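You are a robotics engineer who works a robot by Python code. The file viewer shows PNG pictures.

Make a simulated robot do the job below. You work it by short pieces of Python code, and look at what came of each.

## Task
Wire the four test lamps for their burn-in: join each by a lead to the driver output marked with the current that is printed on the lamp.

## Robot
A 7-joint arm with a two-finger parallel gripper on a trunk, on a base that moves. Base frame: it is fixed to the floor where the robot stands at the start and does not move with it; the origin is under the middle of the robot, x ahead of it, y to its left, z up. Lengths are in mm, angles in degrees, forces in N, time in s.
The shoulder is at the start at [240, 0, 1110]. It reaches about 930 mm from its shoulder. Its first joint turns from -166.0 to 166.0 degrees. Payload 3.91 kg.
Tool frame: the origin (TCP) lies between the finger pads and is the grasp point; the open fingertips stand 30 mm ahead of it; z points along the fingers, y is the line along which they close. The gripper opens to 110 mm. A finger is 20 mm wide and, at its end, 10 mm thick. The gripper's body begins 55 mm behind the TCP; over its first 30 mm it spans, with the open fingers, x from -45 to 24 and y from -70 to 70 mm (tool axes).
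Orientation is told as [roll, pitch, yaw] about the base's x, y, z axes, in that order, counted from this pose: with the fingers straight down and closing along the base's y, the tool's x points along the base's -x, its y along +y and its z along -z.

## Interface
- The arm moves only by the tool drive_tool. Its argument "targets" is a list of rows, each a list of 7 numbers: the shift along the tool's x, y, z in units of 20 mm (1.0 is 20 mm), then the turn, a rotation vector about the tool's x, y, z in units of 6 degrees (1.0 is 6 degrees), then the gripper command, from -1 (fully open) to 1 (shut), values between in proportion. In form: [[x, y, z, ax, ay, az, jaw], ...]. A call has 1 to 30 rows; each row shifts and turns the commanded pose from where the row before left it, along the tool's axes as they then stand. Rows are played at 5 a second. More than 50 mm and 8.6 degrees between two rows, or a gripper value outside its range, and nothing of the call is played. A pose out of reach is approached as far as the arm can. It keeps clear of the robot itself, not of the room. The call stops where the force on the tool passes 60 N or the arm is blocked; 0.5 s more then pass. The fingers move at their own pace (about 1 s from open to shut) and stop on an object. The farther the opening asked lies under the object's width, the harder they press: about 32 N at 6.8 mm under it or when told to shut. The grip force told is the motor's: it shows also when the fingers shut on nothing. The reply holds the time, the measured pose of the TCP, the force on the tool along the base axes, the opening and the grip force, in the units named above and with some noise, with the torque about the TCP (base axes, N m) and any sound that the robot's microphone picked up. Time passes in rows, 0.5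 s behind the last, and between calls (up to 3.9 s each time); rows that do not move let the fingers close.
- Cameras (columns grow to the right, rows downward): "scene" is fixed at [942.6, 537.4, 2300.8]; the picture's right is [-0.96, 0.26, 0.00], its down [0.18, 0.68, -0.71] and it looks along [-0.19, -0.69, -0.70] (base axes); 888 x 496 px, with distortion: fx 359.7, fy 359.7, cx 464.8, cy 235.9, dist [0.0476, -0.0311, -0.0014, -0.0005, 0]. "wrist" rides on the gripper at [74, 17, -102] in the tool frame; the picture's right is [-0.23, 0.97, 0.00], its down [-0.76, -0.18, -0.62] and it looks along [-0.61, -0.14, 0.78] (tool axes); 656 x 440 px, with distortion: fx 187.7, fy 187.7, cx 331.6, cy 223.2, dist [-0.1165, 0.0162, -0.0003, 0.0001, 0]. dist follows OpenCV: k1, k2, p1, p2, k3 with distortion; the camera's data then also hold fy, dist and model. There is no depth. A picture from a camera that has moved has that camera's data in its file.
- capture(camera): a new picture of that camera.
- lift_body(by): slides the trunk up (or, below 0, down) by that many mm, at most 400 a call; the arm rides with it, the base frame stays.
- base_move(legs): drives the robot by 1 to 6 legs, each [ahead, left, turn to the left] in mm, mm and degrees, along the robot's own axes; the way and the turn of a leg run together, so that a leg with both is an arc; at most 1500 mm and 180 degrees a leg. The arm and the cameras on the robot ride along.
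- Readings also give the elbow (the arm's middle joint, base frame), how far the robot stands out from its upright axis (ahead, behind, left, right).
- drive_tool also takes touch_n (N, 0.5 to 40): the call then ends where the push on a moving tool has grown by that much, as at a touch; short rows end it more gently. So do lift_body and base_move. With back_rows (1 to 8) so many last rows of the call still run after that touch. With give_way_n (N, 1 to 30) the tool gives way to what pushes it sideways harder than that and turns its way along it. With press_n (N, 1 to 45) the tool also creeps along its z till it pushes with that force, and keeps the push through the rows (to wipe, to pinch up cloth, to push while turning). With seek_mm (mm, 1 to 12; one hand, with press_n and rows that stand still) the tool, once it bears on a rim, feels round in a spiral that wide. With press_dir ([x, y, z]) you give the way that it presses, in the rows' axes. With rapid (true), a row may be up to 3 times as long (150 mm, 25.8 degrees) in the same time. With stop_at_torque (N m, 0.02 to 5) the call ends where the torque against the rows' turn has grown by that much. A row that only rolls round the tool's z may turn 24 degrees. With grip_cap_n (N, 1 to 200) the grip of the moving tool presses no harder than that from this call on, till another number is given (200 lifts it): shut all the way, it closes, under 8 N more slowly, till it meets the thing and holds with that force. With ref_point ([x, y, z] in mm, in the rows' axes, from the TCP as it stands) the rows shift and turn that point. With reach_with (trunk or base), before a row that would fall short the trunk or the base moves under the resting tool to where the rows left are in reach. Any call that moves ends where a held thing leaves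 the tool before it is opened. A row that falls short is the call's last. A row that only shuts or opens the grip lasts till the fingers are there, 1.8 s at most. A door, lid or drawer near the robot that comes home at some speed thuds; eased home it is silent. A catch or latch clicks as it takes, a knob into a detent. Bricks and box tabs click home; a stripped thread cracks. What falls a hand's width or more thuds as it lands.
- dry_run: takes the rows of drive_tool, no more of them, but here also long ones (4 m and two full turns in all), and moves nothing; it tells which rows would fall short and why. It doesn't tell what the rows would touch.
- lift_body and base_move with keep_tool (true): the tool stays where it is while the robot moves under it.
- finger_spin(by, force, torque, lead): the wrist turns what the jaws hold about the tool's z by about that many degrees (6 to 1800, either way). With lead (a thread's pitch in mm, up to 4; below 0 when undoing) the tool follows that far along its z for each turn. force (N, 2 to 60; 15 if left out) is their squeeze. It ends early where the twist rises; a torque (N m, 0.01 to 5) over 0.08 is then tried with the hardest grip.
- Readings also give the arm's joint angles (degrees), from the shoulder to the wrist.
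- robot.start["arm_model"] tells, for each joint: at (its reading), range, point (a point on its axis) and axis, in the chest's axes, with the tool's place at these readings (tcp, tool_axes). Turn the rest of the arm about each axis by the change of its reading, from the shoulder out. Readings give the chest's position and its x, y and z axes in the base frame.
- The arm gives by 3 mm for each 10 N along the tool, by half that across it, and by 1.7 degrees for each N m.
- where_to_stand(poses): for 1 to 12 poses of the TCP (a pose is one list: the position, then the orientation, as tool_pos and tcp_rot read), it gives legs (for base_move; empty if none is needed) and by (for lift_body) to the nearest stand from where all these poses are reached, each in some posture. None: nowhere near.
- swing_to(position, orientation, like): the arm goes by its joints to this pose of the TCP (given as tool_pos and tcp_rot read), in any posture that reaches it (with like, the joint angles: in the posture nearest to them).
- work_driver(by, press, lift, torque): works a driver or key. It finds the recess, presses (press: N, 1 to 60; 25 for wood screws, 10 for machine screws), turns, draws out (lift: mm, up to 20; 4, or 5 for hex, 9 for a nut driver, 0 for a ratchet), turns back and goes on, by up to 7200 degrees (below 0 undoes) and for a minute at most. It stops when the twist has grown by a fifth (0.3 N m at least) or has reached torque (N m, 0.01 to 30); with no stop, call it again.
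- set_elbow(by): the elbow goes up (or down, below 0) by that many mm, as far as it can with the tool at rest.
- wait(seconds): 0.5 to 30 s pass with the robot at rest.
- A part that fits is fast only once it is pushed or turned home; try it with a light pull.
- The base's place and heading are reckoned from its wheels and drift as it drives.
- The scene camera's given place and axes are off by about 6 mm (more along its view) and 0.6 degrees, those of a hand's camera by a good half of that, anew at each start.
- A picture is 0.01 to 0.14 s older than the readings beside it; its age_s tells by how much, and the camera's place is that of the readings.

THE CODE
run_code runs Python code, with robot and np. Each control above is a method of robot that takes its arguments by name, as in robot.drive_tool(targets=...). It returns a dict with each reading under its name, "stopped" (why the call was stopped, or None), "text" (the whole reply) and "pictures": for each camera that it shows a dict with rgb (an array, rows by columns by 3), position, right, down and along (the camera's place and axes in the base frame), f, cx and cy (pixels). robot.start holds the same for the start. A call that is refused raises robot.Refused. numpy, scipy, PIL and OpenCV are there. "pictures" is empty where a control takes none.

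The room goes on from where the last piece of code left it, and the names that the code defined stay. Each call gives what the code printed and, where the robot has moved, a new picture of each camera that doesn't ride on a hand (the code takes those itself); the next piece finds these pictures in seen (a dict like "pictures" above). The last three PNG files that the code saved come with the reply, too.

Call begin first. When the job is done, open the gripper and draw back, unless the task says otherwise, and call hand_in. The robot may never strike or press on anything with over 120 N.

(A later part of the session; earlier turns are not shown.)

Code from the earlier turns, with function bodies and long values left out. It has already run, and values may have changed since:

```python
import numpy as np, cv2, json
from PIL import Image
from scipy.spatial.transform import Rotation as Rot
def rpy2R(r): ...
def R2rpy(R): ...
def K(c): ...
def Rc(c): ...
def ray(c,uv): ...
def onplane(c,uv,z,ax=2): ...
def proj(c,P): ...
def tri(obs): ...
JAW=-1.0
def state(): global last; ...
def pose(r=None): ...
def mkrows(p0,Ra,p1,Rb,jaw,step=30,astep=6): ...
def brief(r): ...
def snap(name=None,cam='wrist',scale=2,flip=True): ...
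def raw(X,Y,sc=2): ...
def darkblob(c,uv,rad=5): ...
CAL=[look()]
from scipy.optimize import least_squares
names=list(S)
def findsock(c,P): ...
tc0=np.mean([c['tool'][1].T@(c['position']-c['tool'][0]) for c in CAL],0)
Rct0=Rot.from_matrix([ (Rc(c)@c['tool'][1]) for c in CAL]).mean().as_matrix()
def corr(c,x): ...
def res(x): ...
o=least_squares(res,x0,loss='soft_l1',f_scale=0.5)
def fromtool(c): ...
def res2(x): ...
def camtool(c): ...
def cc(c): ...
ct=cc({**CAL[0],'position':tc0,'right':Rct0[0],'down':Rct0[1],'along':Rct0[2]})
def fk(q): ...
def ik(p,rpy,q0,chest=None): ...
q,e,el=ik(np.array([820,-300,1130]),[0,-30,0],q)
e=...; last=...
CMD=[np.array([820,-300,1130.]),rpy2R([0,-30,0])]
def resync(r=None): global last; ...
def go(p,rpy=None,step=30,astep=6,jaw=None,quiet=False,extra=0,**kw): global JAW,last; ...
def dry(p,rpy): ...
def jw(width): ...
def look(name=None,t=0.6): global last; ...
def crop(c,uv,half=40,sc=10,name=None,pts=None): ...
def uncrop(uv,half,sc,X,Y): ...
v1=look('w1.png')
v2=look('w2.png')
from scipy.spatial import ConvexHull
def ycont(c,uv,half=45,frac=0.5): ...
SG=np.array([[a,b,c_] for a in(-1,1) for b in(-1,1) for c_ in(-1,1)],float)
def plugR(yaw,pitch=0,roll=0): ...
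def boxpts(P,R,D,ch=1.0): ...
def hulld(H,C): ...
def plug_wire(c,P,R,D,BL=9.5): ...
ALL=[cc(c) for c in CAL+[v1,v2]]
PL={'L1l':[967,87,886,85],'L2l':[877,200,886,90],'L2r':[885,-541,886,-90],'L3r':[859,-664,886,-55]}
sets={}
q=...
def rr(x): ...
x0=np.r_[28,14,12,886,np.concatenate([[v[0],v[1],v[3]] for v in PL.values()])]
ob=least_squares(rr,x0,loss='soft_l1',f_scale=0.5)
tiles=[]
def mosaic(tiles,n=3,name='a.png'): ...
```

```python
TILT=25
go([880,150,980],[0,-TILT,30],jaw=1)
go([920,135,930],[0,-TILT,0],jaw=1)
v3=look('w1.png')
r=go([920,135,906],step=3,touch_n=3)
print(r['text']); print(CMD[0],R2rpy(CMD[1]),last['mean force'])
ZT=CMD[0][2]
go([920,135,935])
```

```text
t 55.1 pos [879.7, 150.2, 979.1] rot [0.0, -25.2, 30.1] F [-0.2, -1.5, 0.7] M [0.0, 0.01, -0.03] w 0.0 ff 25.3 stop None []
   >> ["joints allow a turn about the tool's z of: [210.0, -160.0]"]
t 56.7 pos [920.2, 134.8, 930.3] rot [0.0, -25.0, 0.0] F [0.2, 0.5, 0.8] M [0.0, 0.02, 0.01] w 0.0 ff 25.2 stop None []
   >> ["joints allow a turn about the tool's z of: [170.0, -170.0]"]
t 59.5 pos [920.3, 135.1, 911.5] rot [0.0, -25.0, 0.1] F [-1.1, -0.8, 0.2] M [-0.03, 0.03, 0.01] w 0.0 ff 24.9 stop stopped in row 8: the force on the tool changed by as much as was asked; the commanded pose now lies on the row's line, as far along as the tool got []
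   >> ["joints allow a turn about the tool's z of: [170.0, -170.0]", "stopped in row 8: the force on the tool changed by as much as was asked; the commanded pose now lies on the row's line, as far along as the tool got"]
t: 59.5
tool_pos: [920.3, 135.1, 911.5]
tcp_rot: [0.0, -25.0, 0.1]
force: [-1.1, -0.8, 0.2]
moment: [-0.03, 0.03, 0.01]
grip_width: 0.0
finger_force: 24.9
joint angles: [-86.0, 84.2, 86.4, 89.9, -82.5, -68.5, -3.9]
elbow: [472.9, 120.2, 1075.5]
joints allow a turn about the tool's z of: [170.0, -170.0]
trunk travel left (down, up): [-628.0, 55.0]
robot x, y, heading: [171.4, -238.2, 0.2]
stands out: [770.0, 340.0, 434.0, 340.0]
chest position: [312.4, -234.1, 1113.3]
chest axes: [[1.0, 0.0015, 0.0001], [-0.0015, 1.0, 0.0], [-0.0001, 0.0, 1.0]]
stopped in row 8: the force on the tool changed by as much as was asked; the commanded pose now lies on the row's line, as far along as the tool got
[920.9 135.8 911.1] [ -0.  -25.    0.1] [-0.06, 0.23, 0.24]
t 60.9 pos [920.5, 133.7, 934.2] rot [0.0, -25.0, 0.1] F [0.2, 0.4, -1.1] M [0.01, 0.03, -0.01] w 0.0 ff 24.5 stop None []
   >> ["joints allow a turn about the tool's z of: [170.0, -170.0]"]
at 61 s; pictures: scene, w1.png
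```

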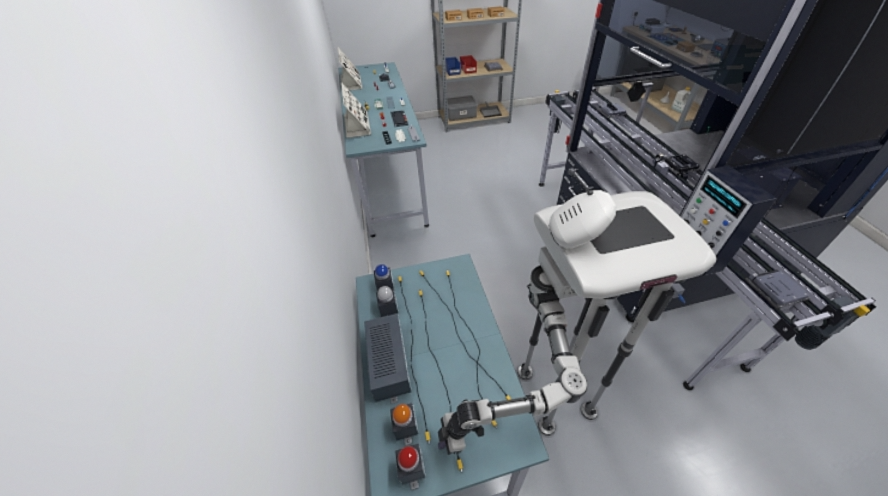

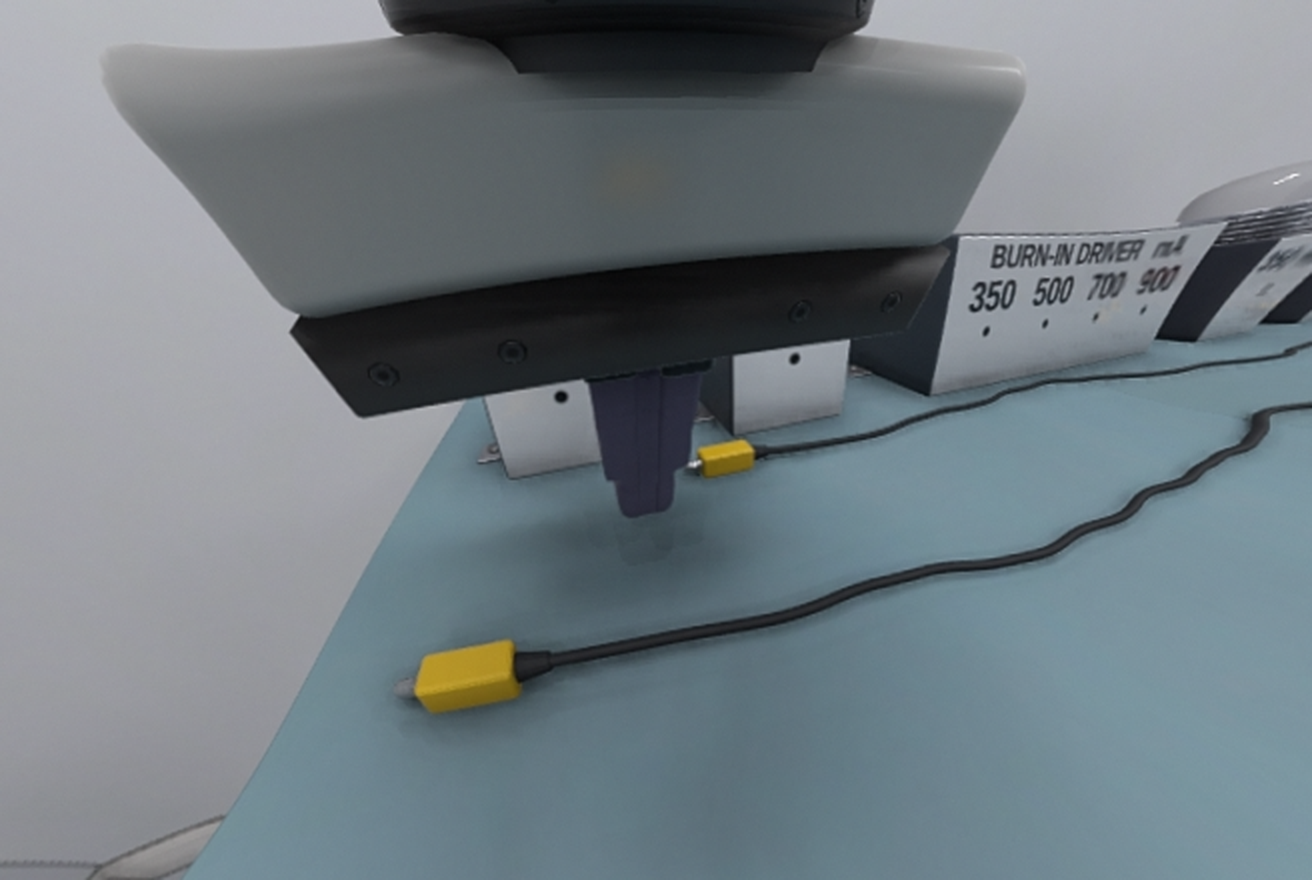

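```python
def finger_wire(ctt,wd=0):
    out=[]
    for sg in (1,-1):
        y0=sg*wd/2;y1=sg*(wd/2+10)
        out.append(('l',proj(ctt,np.array([[10,y0,-40],[10,y0,30],[10,y1,30],[10,y1,10]])),(255,255,0)))
        out.append(('l',proj(ctt,np.array([[10,y0,30],[-10,y0,30],[-10,y0,-20]])),(0,255,255)))
    return out
g=dict(v3); g['rgb']=np.clip(v3['rgb'].astype(float)*2,0,255).astype(np.uint8)
uv=proj(ct,[10,0,5])
mosaic([crop(g,uv,45,8),crop(g,uv,45,8,pts=finger_wire(ct))],2)
g=dict(v2); g['rgb']=np.clip(v2['rgb'].astype(float)*2,0,255).astype(np.uint8)
mosaic([crop(g,proj(ct,[5,sg*58,10]),40,8,pts=finger_wire(ct,110)) for sg in(1,-1)],2,'b.png')
```

```text
at 61 s; pictures: a.png, b.png
```

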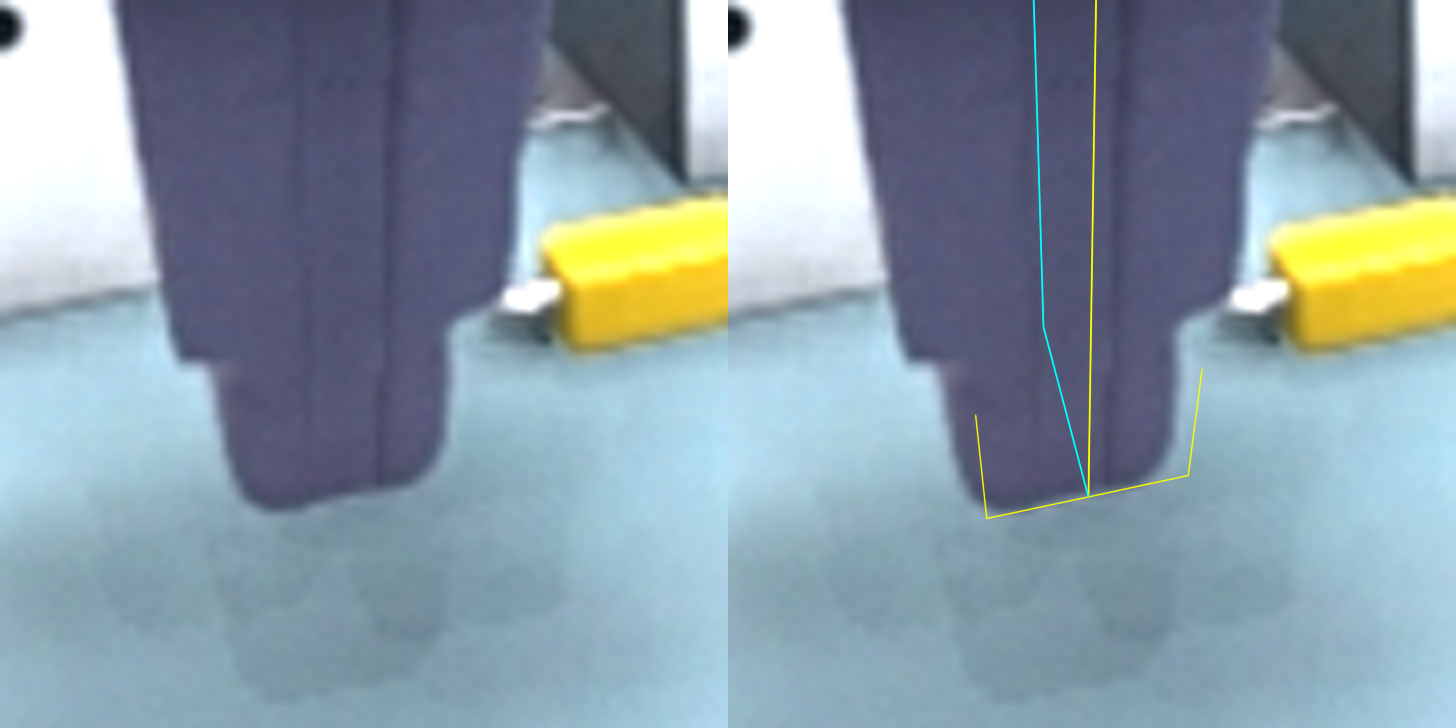

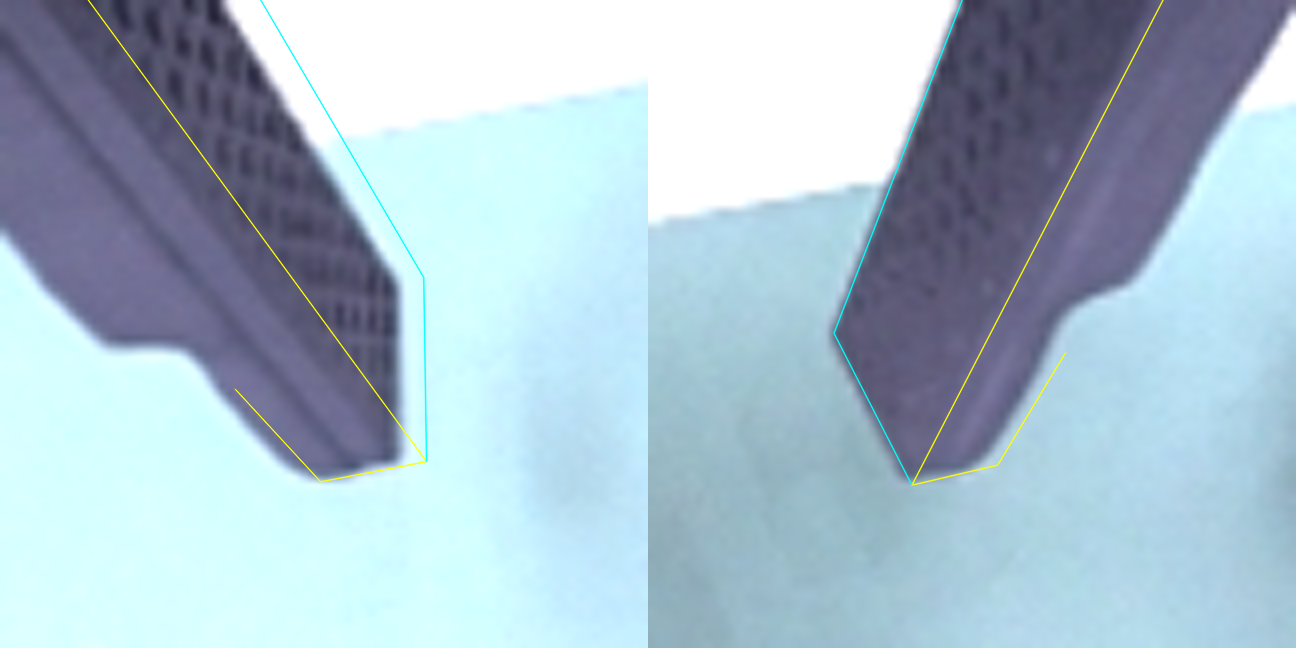

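```python
FP=[([-10,54.95,30],uncrop(proj(ct,[5,58,10]),40,8,400,283)),([10,54.95,30],uncrop(proj(ct,[5,58,10]),40,8,400,459)),
    ([-10,-54.95,30],uncrop(proj(ct,[5,-58,10]),40,8,189,335)),([10,-54.95,30],uncrop(proj(ct,[5,-58,10]),40,8,259,480)),
    ([10,0,30],uncrop(proj(ct,[10,0,5]),45,8,346,493))]
ct0={**CAL[0],'position':tc0,'right':Rct0[0],'down':Rct0[1],'along':Rct0[2]}
def res3(x):
    k=corr(ct0,x)
    return np.r_[res(x),np.concatenate([0.7*(proj(k,P)-uv) for P,uv in FP])]
o3=least_squares(res3,o.x,loss='soft_l1',f_scale=0.5); print(np.round(o3.x[:6],2).tolist(),np.sqrt(np.mean(o3.fun**2)),o3.fun[-10:]/0.7)
XC=o3.x[:6].copy(); S={k:P for k,P in zip(names,o3.x[6:].reshape(-1,3))}; ct=cc(ct0); print(ct['position'],S)
PD=np.array([26.3,12.4,12.4]); ZP=886.3
def fitplug(cs,x0,z=None,show='p.png'):
    z=ZP if z is None else z
    cs=[cc(c) for c in cs]; Cs=[ycont(c,proj(c,[x0[0],x0[1],z])) for c in cs]
    # start from the blob's centre
    P=onplane(cs[-1],Cs[-1].mean(0),z)
    Hs=[C for C in Cs]
    def f(y):
        out=[]
        for c,C in zip(cs,Hs):
            d=hulld(proj(c,boxpts(np.array([y[0],y[1],z]),plugR(y[2]),PD)),C)
            out.append(d)
        return np.concatenate(out)
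    best=min((least_squares(f,[P[0],P[1],x0[2]+d],loss='cauchy',f_scale=0.6) for d in (-30,0,30)),key=lambda o:o.cost)
    y=best.x;P=np.array([y[0],y[1],z])
    if show: mosaic([crop(c,proj(c,P),40,6,pts=plug_wire(c,P,plugR(y[2]),PD)+[('l',C,(0,0,255))]) for c,C in zip(cs,Cs)],len(cs),show)
    return y,np.median(np.abs(best.fun))
print(fitplug([v3],[969,86,90],show=None))
go([960,84,950]); v=look('w1.png'); print(fitplug([v],[969,86,90]))
```

```text
[-0.8, -2.32, -0.58, 0.15, -0.1, -0.05] 0.3581894141194176 [-1.8  0.9 -2.1 -0.1  1.2  0.5  0.2 -0.4 -0.7 -0.3]
[  73.7   15.4 -101.6] {'red': array([996.9, 161.6, 924.9]), 'orange': array([999.3,  29.2, 924.4]), 'd350': array([1003.2, -130.6,  923.4]), 'd500': array([1003. , -200. ,  923.7]), 'd700': array([1003. , -270.3,  924. ]), 'd900': array([1004. , -340.3,  924.1]), 'white': array([1006. , -501.2,  923.6]), 'blue': array([1007.2, -636. ,  923.8])}
(array([971.1,  86.7,  90.1]), np.float64(0.18395959096807246))
t 62.1 pos [958.9, 83.0, 949.2] rot [0.1, -25.0, 0.1] F [0.9, 0.2, 0.1] M [-0.02, 0.01, 0.01] w 0.0 ff 24.8 stop None []
   >> ["joints allow a turn about the tool's z of: [180.0, -160.0]"]
(array([970.7,  86.8,  89.9]), np.float64(0.13790320784433163))
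at 63 s; pictures: scene, w1.png, p.png
```

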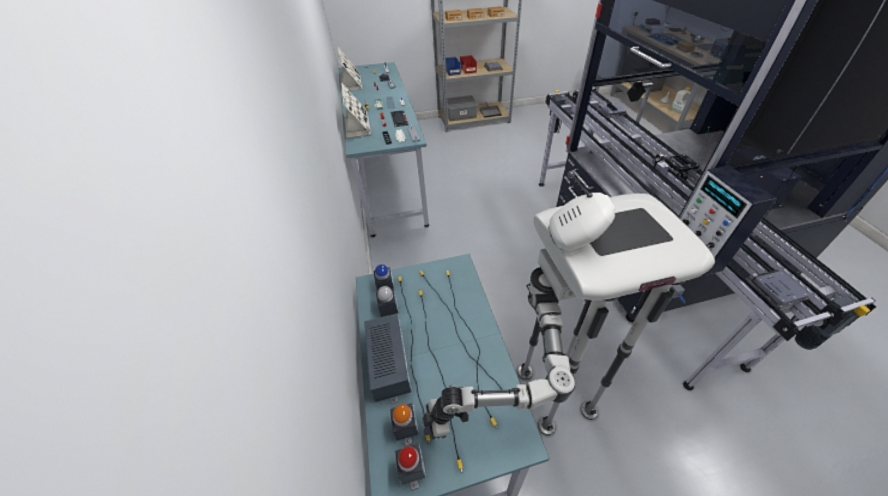

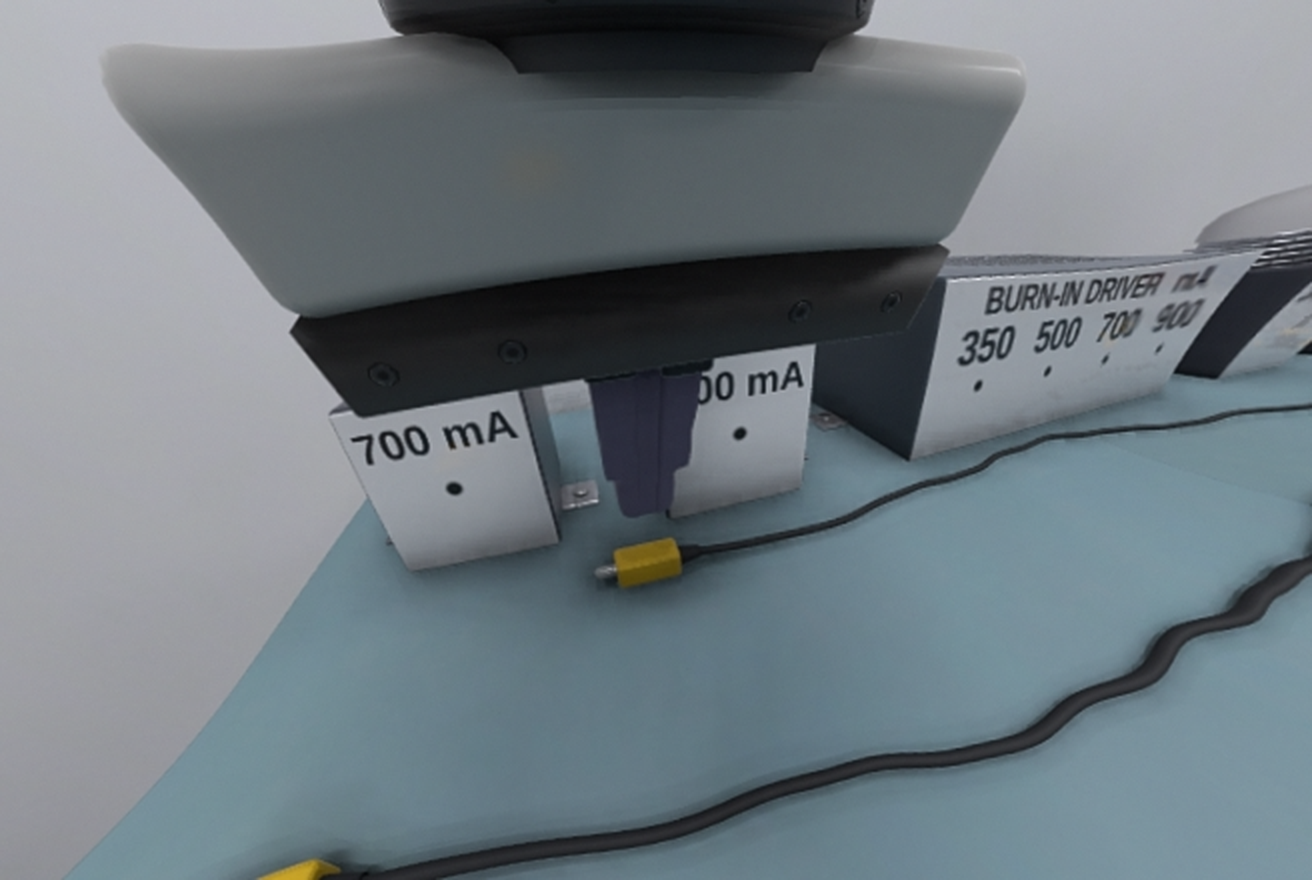

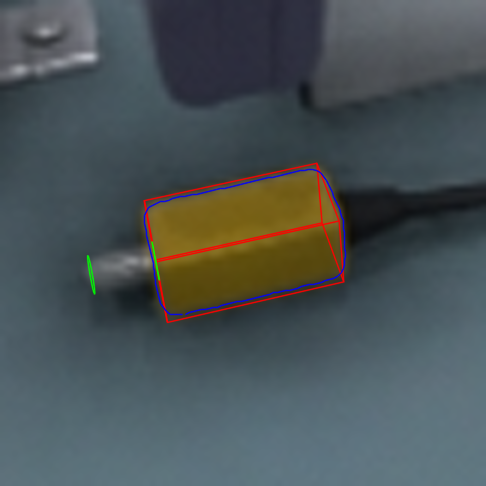

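```python
IGN=('t','tool_pos','tcp_rot','force','moment','grip_width','finger_force','joint angles','elbow','trunk travel left (down, up)','robot x, y, heading','stands out','chest position','chest axes',"joints allow a turn about the tool's z of",'mean force')
def extra_lines(r): return [l for l in r['text'].split('\n') if l.split(':')[0] not in IGN]
def brief(r):
    print('t',r['t'],'pos',r['tool_pos'],'rot',r['tcp_rot'],'F',r.get('mean force',r['force']),'M',r['moment'],'w',r['grip_width'],'ff',r['finger_force'],'el',r['elbow'],*extra_lines(r))
def go(p,rpy=None,step=30,astep=6,jaw=None,quiet=False,extra=0,**kw):
    global last,JAW
    if jaw is not None: JAW=jaw
    p0,Ra=CMD
    Rb=Ra if rpy is None else (np.array(rpy) if np.ndim(rpy)==2 else rpy2R(rpy))
    p=np.array(p,float)
    rows=mkrows(p0,Ra,p,Rb,JAW,step,astep)+[[0,0,0,0,0,0,JAW]]*extra
    for i in range(0,len(rows),30):
        last=robot.drive_tool(targets=rows[i:i+30],**kw)
        if last['stopped']: break
    r=last
    if not quiet or r['stopped'] or extra_lines(r): brief(r)
    if r['stopped']: resync()
    else:
        CMD[0]=p;CMD[1]=Rb
        if np.linalg.norm(np.array(r['tool_pos'])-p)>6: print('!! off target',np.array(r['tool_pos'])-p)
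    return r
class Stop(Exception): pass
def must(r):
    if r['stopped']: raise Stop(r['stopped'])
    return r
must(go([975,85,935],[0,-30,0],step=5,touch_n=4))
must(go([975,85,913.5],step=4,touch_n=4))
v=look('w1.png')
must(go([918,85,913.5],step=5,touch_n=5))
must(go([925,85,916],step=5))
must(go([925,85,960]))
v=look('w2.png'); print(fitplug([v],[912,86,90]))
```

```text
t 64.2 pos [972.9, 82.8, 935.3] rot [0.2, -29.9, -0.1] F [0.4, 0.1, -0.5] M [0.01, 0.01, 0.04] w 0.0 ff 24.6 el [510.7, 113.9, 1085.6]
t 66.1 pos [974.2, 84.2, 917.5] rot [0.2, -29.9, -0.1] F [-0.1, -0.5, 0.2] M [-0.01, 0.03, -0.01] w 0.0 ff 25.0 el [512.2, 109.7, 1069.6] stopped in row 6: the force on the tool changed by as much as was asked; the commanded pose now lies on the row's line, as far along as the tool got
Traceback (most recent call last):
  File "code20", line 28, in <module>
    must(go([975,85,913.5],step=4,touch_n=4))
    ~~~~^^^^^^^^^^^^^^^^^^^^^^^^^^^^^^^^^^^^^
  File "code20", line 25, in must
    if r['stopped']: raise Stop(r['stopped'])
                     ^^^^^^^^^^^^^^^^^^^^^^^^
Stop: stopped in row 6: the force on the tool changed by as much as was asked; the commanded pose now lies on the row's line, as far along as the tool got
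at 67 s; pictures: scene
```

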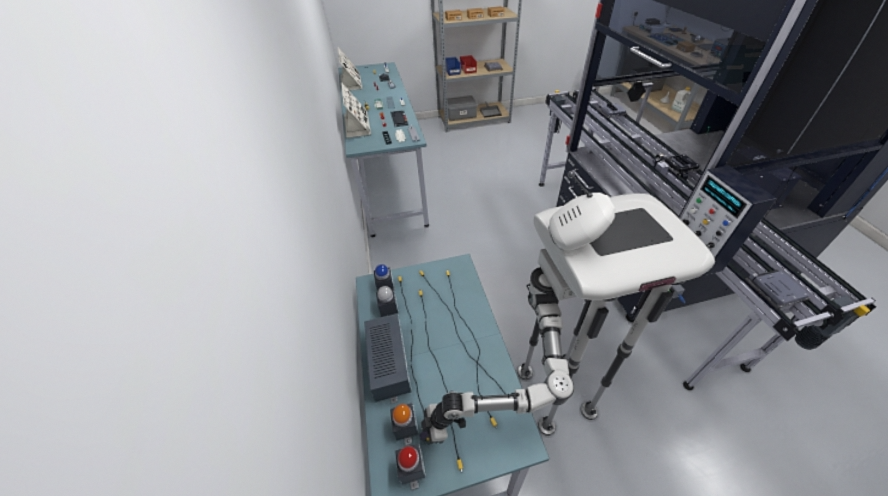

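```python
v=look('w1.png'); brief(last); print(CMD[0]); crop(v,proj(ct,[10,0,25]),50,8,'a.png')
```

```text
t 67.4 pos [974.3, 84.2, 917.6] rot [0.2, -29.9, -0.2] F [-0.22, 0.08, -0.26] M [-0.01, -0.02, 0.0] w 0.0 ff 25.4 el [512.2, 109.7, 1069.6]
[974.7  84.1 917.2]
at 67 s; pictures: scene, w1.png, a.png
```

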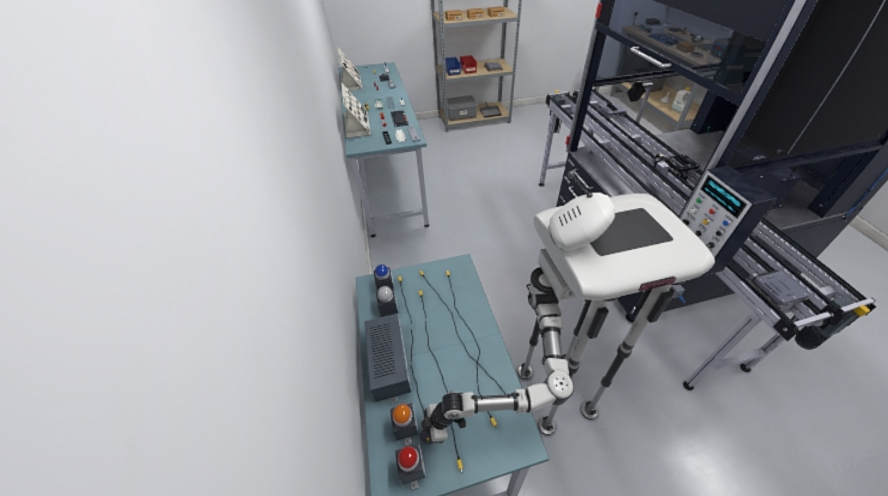

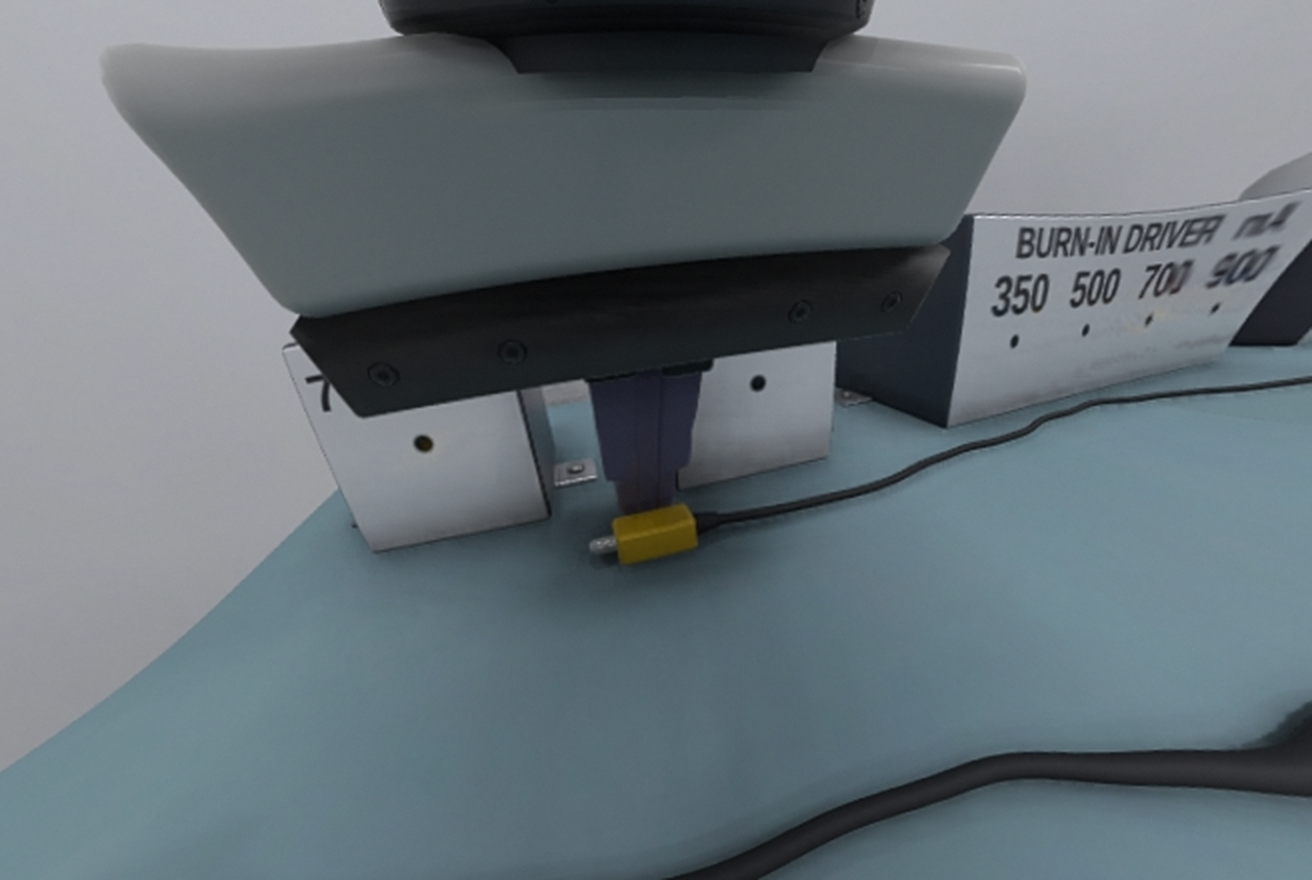

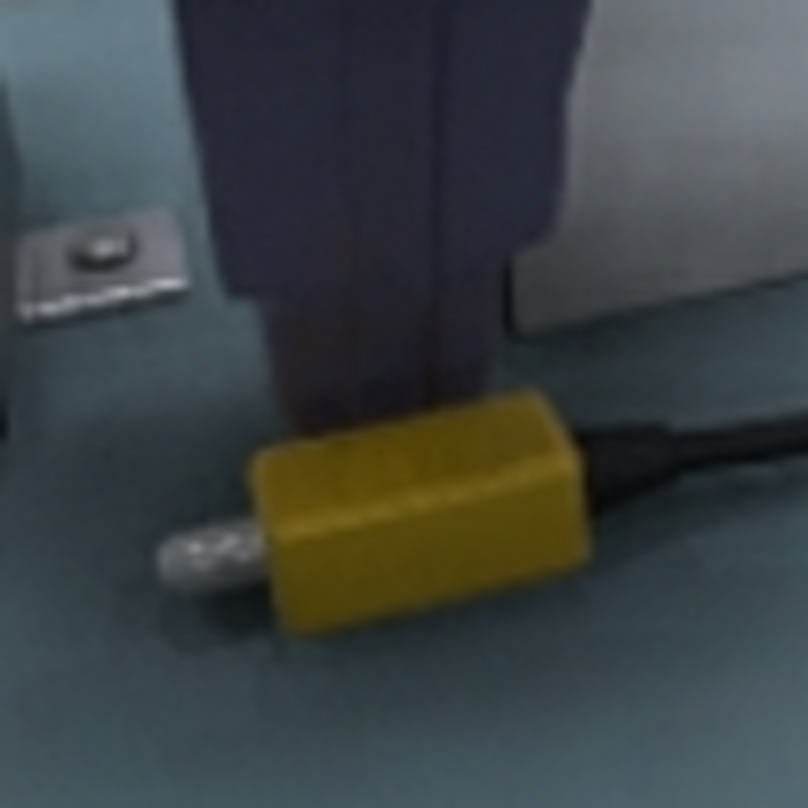

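```python
must(go([918,84.5,916.5],step=5,touch_n=6))
must(go([926,84.5,919],step=5))
must(go([926,84.5,960]))
v=look('w2.png'); print(fitplug([v],[912,86,90]))
```

```text
t 70.2 pos [918.6, 83.9, 918.5] rot [0.2, -30.0, -0.2] F [0.5, -0.2, 2.8] M [0.01, -0.04, 0.01] w 0.0 ff 25.1 el [459.4, 122.2, 1068.0]
t 70.9 pos [924.9, 84.2, 919.4] rot [0.2, -30.0, -0.1] F [-0.2, -0.1, 0.2] M [0.0, 0.02, -0.03] w 0.0 ff 25.0 el [465.3, 123.3, 1069.7]
t 71.8 pos [924.9, 85.4, 959.3] rot [0.3, -30.0, -0.2] F [0.7, -0.5, 1.0] M [0.0, 0.02, 0.01] w 0.0 ff 24.8 el [465.4, 121.0, 1088.0]
(array([915.1,  74.8, 113.9]), np.float64(0.1323541343853094))
at 72 s; pictures: scene, w2.png, p.png
```

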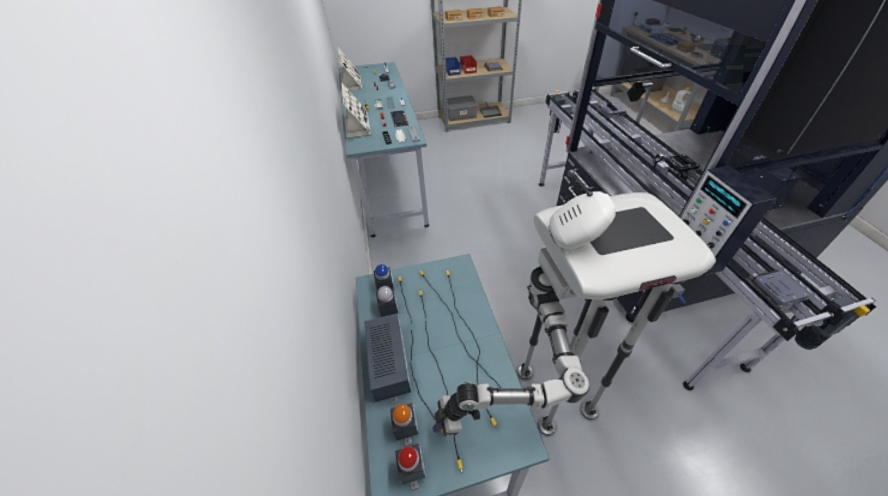

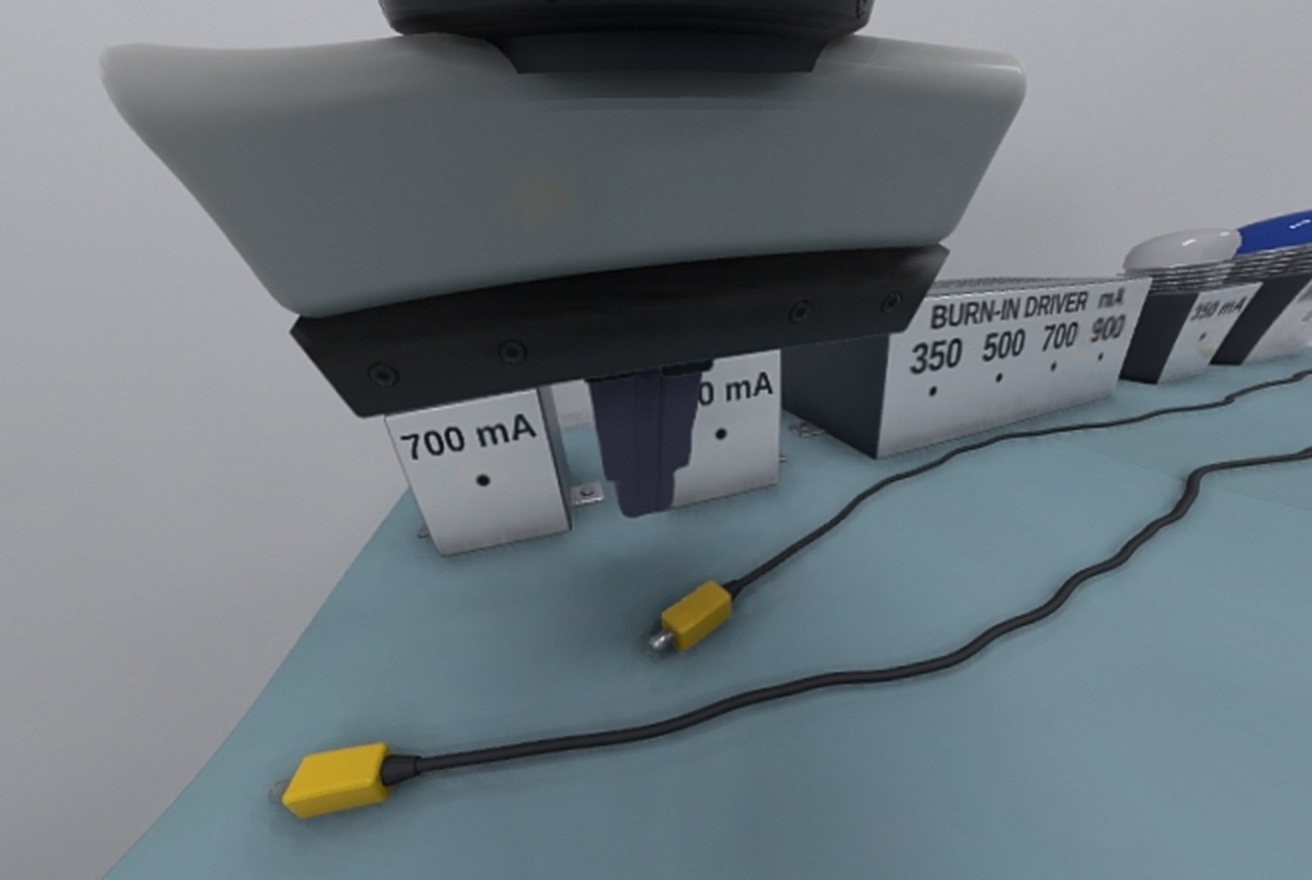

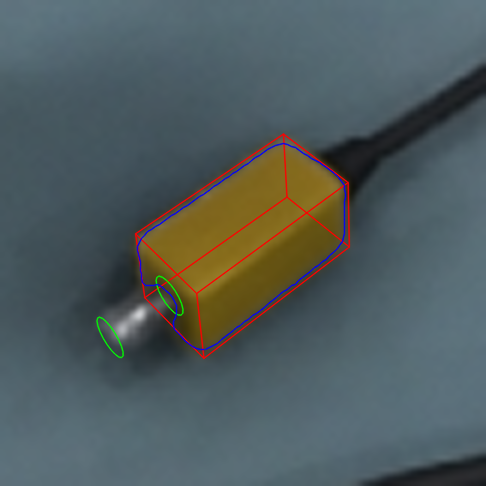

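```python
print(onplane(cc(v),[raw(750,579),raw(800,545),raw(850,508),raw(700,716),raw(850,679),raw(950,659)],882))
must(go([946,38,935],[0,-15,0],step=15))
must(go([946,38,912.6],step=4,touch_n=4))
v=look('w1.png')
must(go([898,38,912.6],step=5,touch_n=6))
must(go([904,38,914],step=5))
must(go([904,45,965]))
v=look('w2.png'); print(fitplug([v],[905,76,90]))
```

```text
[[929.7  45.3 882. ]
 [942.1  12.4 882. ]
 [959.  -30.1 882. ]
 [878.3  86.  882. ]
 [874.   33.7 882. ]
 [867.2  -3.2 882. ]]
t 73.6 pos [945.2, 37.2, 935.8] rot [-0.2, -15.3, 0.0] F [-0.5, 0.3, 0.9] M [0.02, 0.0, 0.0] w 0.0 ff 24.7 el [536.0, 104.4, 1109.9]
t 75.2 pos [944.5, 37.6, 913.3] rot [-0.2, -15.4, 0.0] F [-0.2, -0.3, -0.8] M [0.03, -0.04, 0.02] w 0.0 ff 25.1 el [534.8, 106.0, 1093.3]
t 78.2 pos [898.2, 37.5, 912.8] rot [0.0, -15.6, -0.2] F [0.6, 0.3, 0.9] M [-0.01, -0.03, 0.04] w 0.0 ff 24.9 el [491.7, 118.4, 1094.9]
t 79.0 pos [903.8, 37.3, 913.8] rot [0.0, -15.5, -0.3] F [0.0, -0.4, 0.9] M [0.01, -0.02, 0.01] w 0.0 ff 25.2 el [497.9, 117.3, 1096.5]
t 79.9 pos [904.5, 46.3, 963.6] rot [0.0, -15.5, -0.2] F [-0.1, 0.1, 0.2] M [-0.01, -0.01, -0.04] w 0.0 ff 25.4 el [498.5, 120.4, 1124.7]
(array([888.8,  75.8, 100.4]), np.float64(0.12258197690263728))
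at 81 s; pictures: scene, w1.png, w2.png, p.png
```

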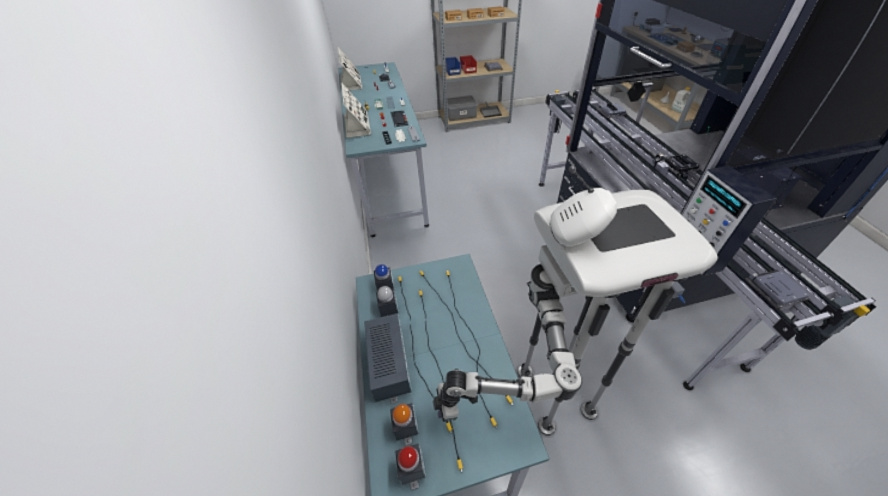

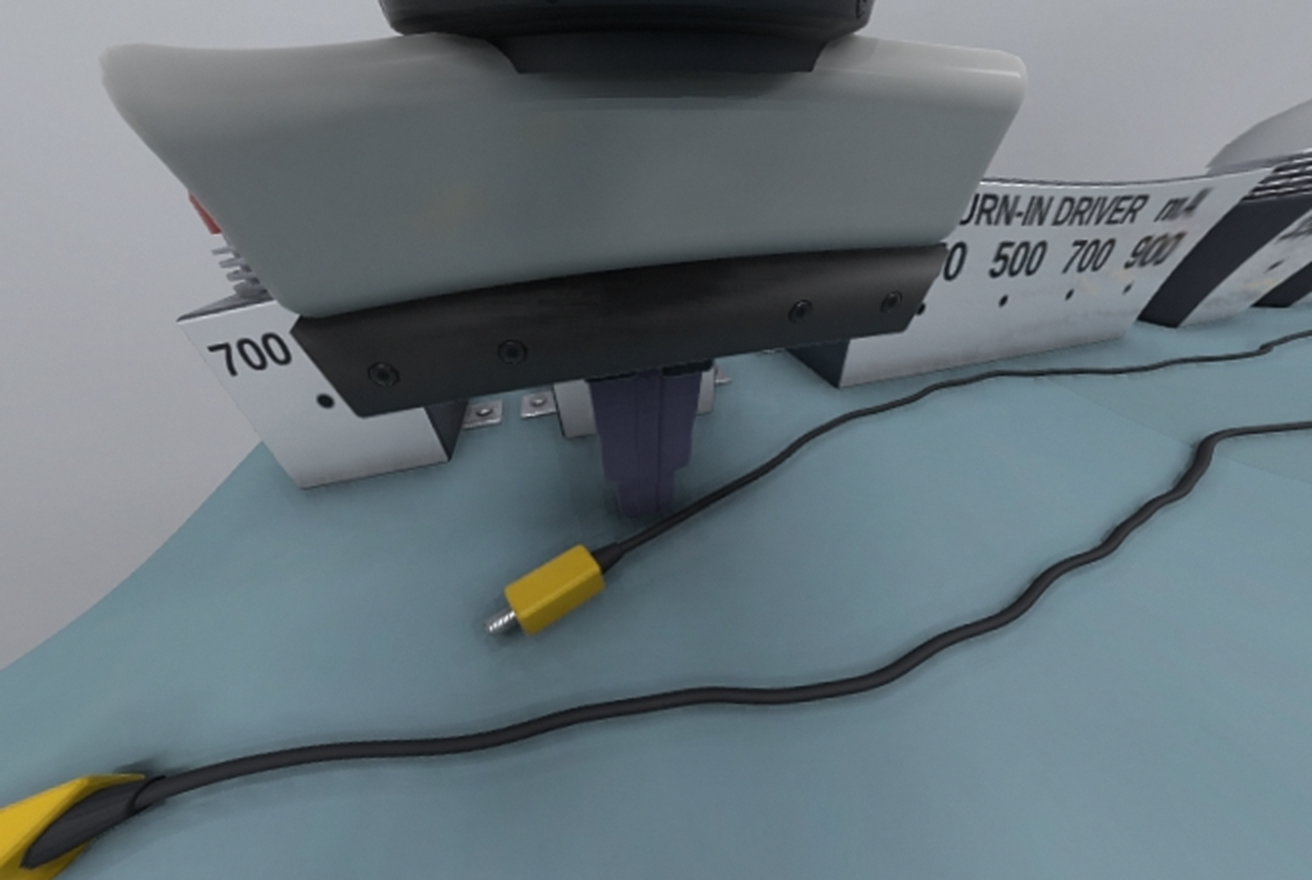

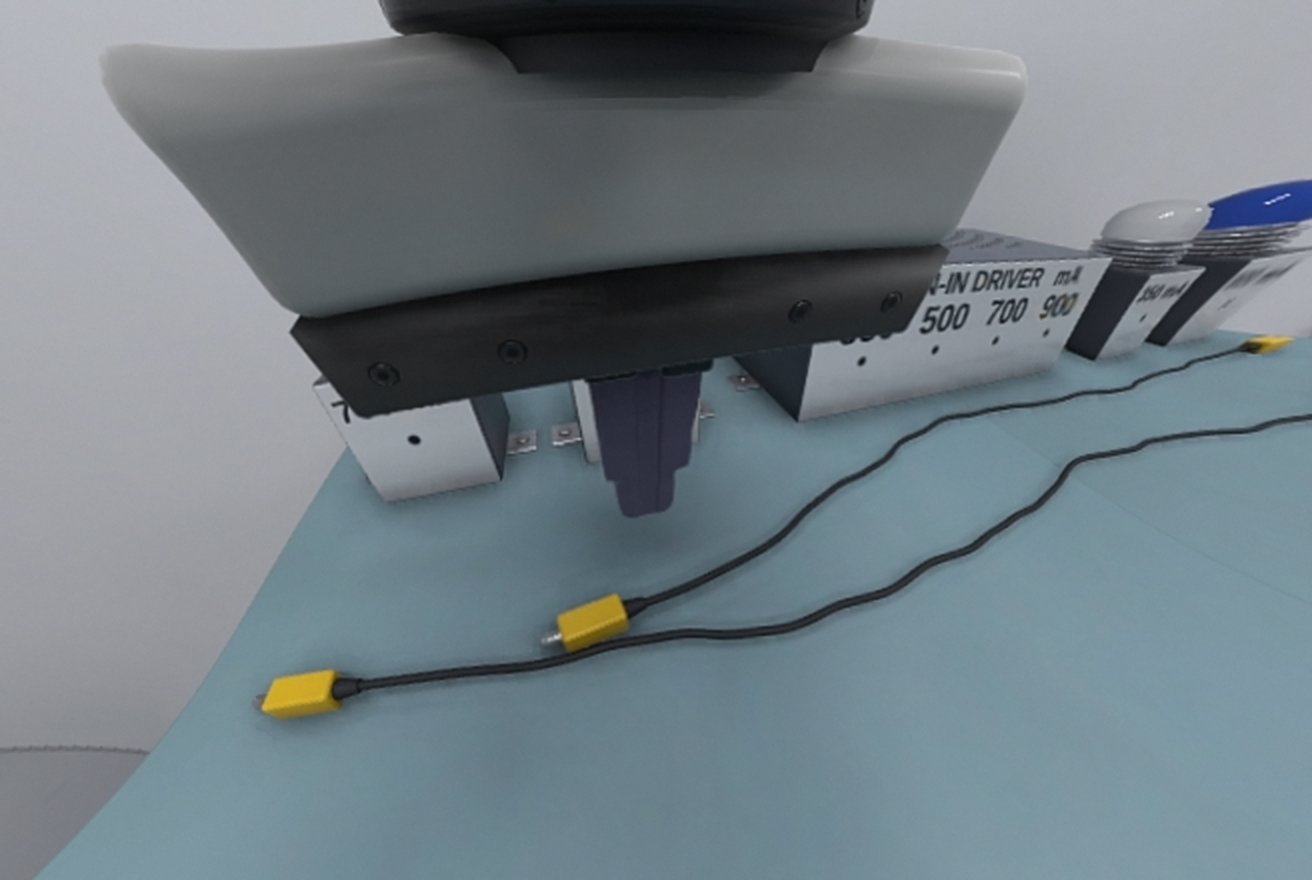

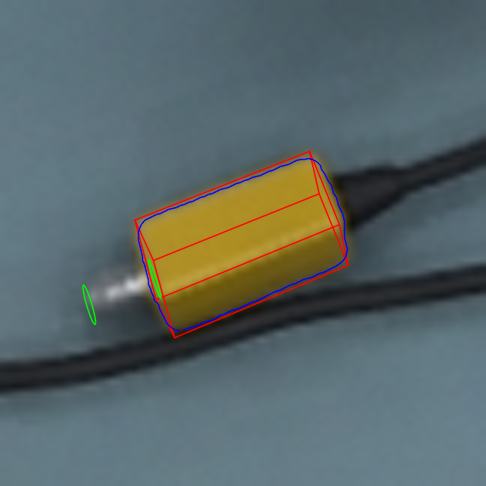

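```python
must(go([892,120,935],step=25))
must(go([892,120,912.6],step=4,touch_n=4))
must(go([832,116,912.6],step=5,touch_n=6))
must(go([838,116,914],step=5))
must(go([850,100,975]))
v=look('w2.png'); print(fitplug([v],[889,76,100]))
```

```text
t 81.8 pos [891.8, 119.8, 934.1] rot [-0.1, -15.5, -0.3] F [-0.5, -0.1, 0.5] M [-0.01, 0.02, 0.0] w 0.0 ff 25.0 el [476.0, 119.5, 1098.3]
t 83.4 pos [892.4, 119.3, 912.8] rot [0.0, -15.5, -0.2] F [-0.3, -0.3, 0.5] M [-0.04, -0.03, -0.01] w 0.0 ff 24.9 el [476.5, 119.1, 1085.6]
t 86.5 pos [830.1, 116.2, 912.3] rot [0.0, -15.5, -0.3] F [0.7, 0.1, -0.7] M [0.0, -0.05, 0.0] w 0.0 ff 25.3 el [415.5, 125.7, 1080.5]
t 87.2 pos [836.9, 115.4, 913.9] rot [0.0, -15.5, -0.2] F [0.3, 0.3, 0.0] M [0.0, -0.03, 0.02] w 0.0 ff 24.6 el [421.7, 125.6, 1082.7]
t 88.3 pos [849.1, 101.2, 973.8] rot [0.0, -15.5, -0.2] F [-0.8, 0.3, 0.7] M [-0.01, 0.0, -0.02] w 0.0 ff 24.8 el [439.7, 128.9, 1107.4]
(array([889.5,  76.7, 100.2]), np.float64(0.23656367277393997))
at 89 s; pictures: scene, w2.png, p.png
```

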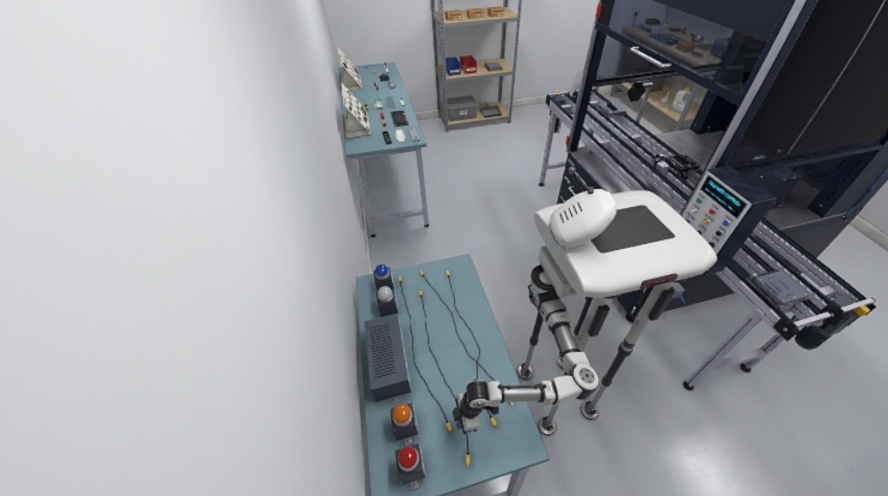

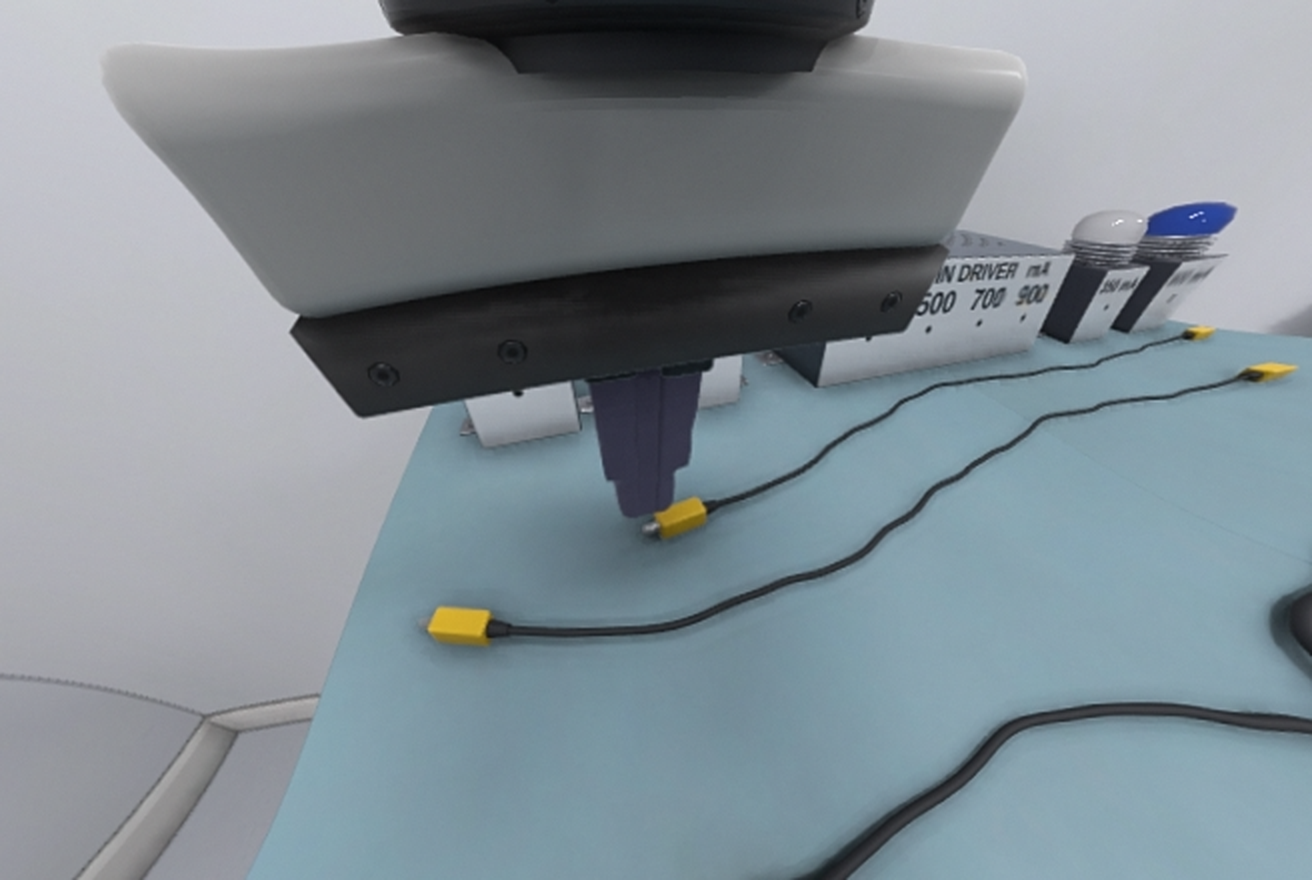

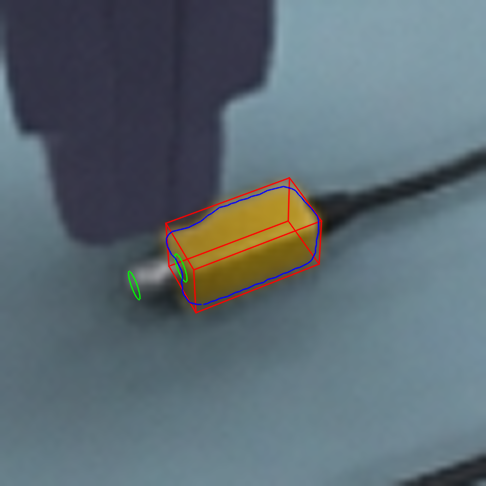

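```python
def look(name=None,t=0.6,upd=0.35):
    global last
    last=robot.wait(seconds=t)
    c=snap(name)
    p,R=camtool(c); p2,R2=pose(); pm=0.55*p+0.45*p2; Rm=Rot.from_matrix([R,R2]).mean()
    if upd and np.linalg.norm(last['mean force'])<1.5:
        CMD[0]=CMD[0]+upd*(pm-CMD[0]); CMD[1]=Rot.from_matrix([CMD[1],Rm.as_matrix()]).mean([1-upd,upd]).as_matrix()
    c['cmd']=(CMD[0].copy(),CMD[1].copy()); c['F']=np.array(last['mean force']); return c
def atcmd(c):
    # the picture's camera, placed by the commanded pose
    d=dict(c);p,R=c['cmd'];d['position']=p+R@tc0;d['right'],d['down'],d['along']=Rct0@R.T;return d
FWD=13.5; ZG=912.4
def hd(a): return np.array([np.cos(np.radians(a)),np.sin(np.radians(a)),0])
def gpos(y,z): 
    p=np.array([y[0],y[1],0])-FWD*hd(y[2]); p[2]=z; return p
def hover(y,z=945,name='w1.png'):
    must(go(gpos(y,z),[0,-TILT,y[2]],jaw=jw(36)))
    v=look(name); y2,e=fitplug([atcmd(v)],y); print('plug',y2,round(e,2)); return y2,v
y=np.array([889.3,76.3,100.3])
print(dry(gpos(y,1000),[0,-TILT,y[2]]))
must(go([860,70,1010],[0,-TILT,50],jaw=jw(36)))
must(go(gpos(y,1000),[0,-TILT,y[2]]))
y,v=hover(y)
```

```text
every row is in reach
t 91.4 pos [858.4, 70.2, 1009.3] rot [0.0, -25.1, 50.1] F [0.2, 0.1, 0.1] M [-0.01, 0.0, 0.01] w 35.9 ff 0.0 el [468.0, 121.2, 1141.8]
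t 93.6 pos [889.7, 64.0, 998.1] rot [-0.2, -24.8, 100.5] F [0.1, 0.4, 1.4] M [0.03, -0.01, 0.0] w 35.9 ff 0.1 el [559.4, 84.6, 1187.8]
t 94.5 pos [890.9, 65.9, 944.5] rot [-0.2, -24.8, 100.2] F [0.2, -0.1, -0.6] M [-0.03, 0.02, 0.02] w 35.9 ff 0.1 el [562.8, 88.1, 1162.8]
plug [889.1  74.9  99. ] 0.24
at 95 s; pictures: scene, w1.png, p.png
```

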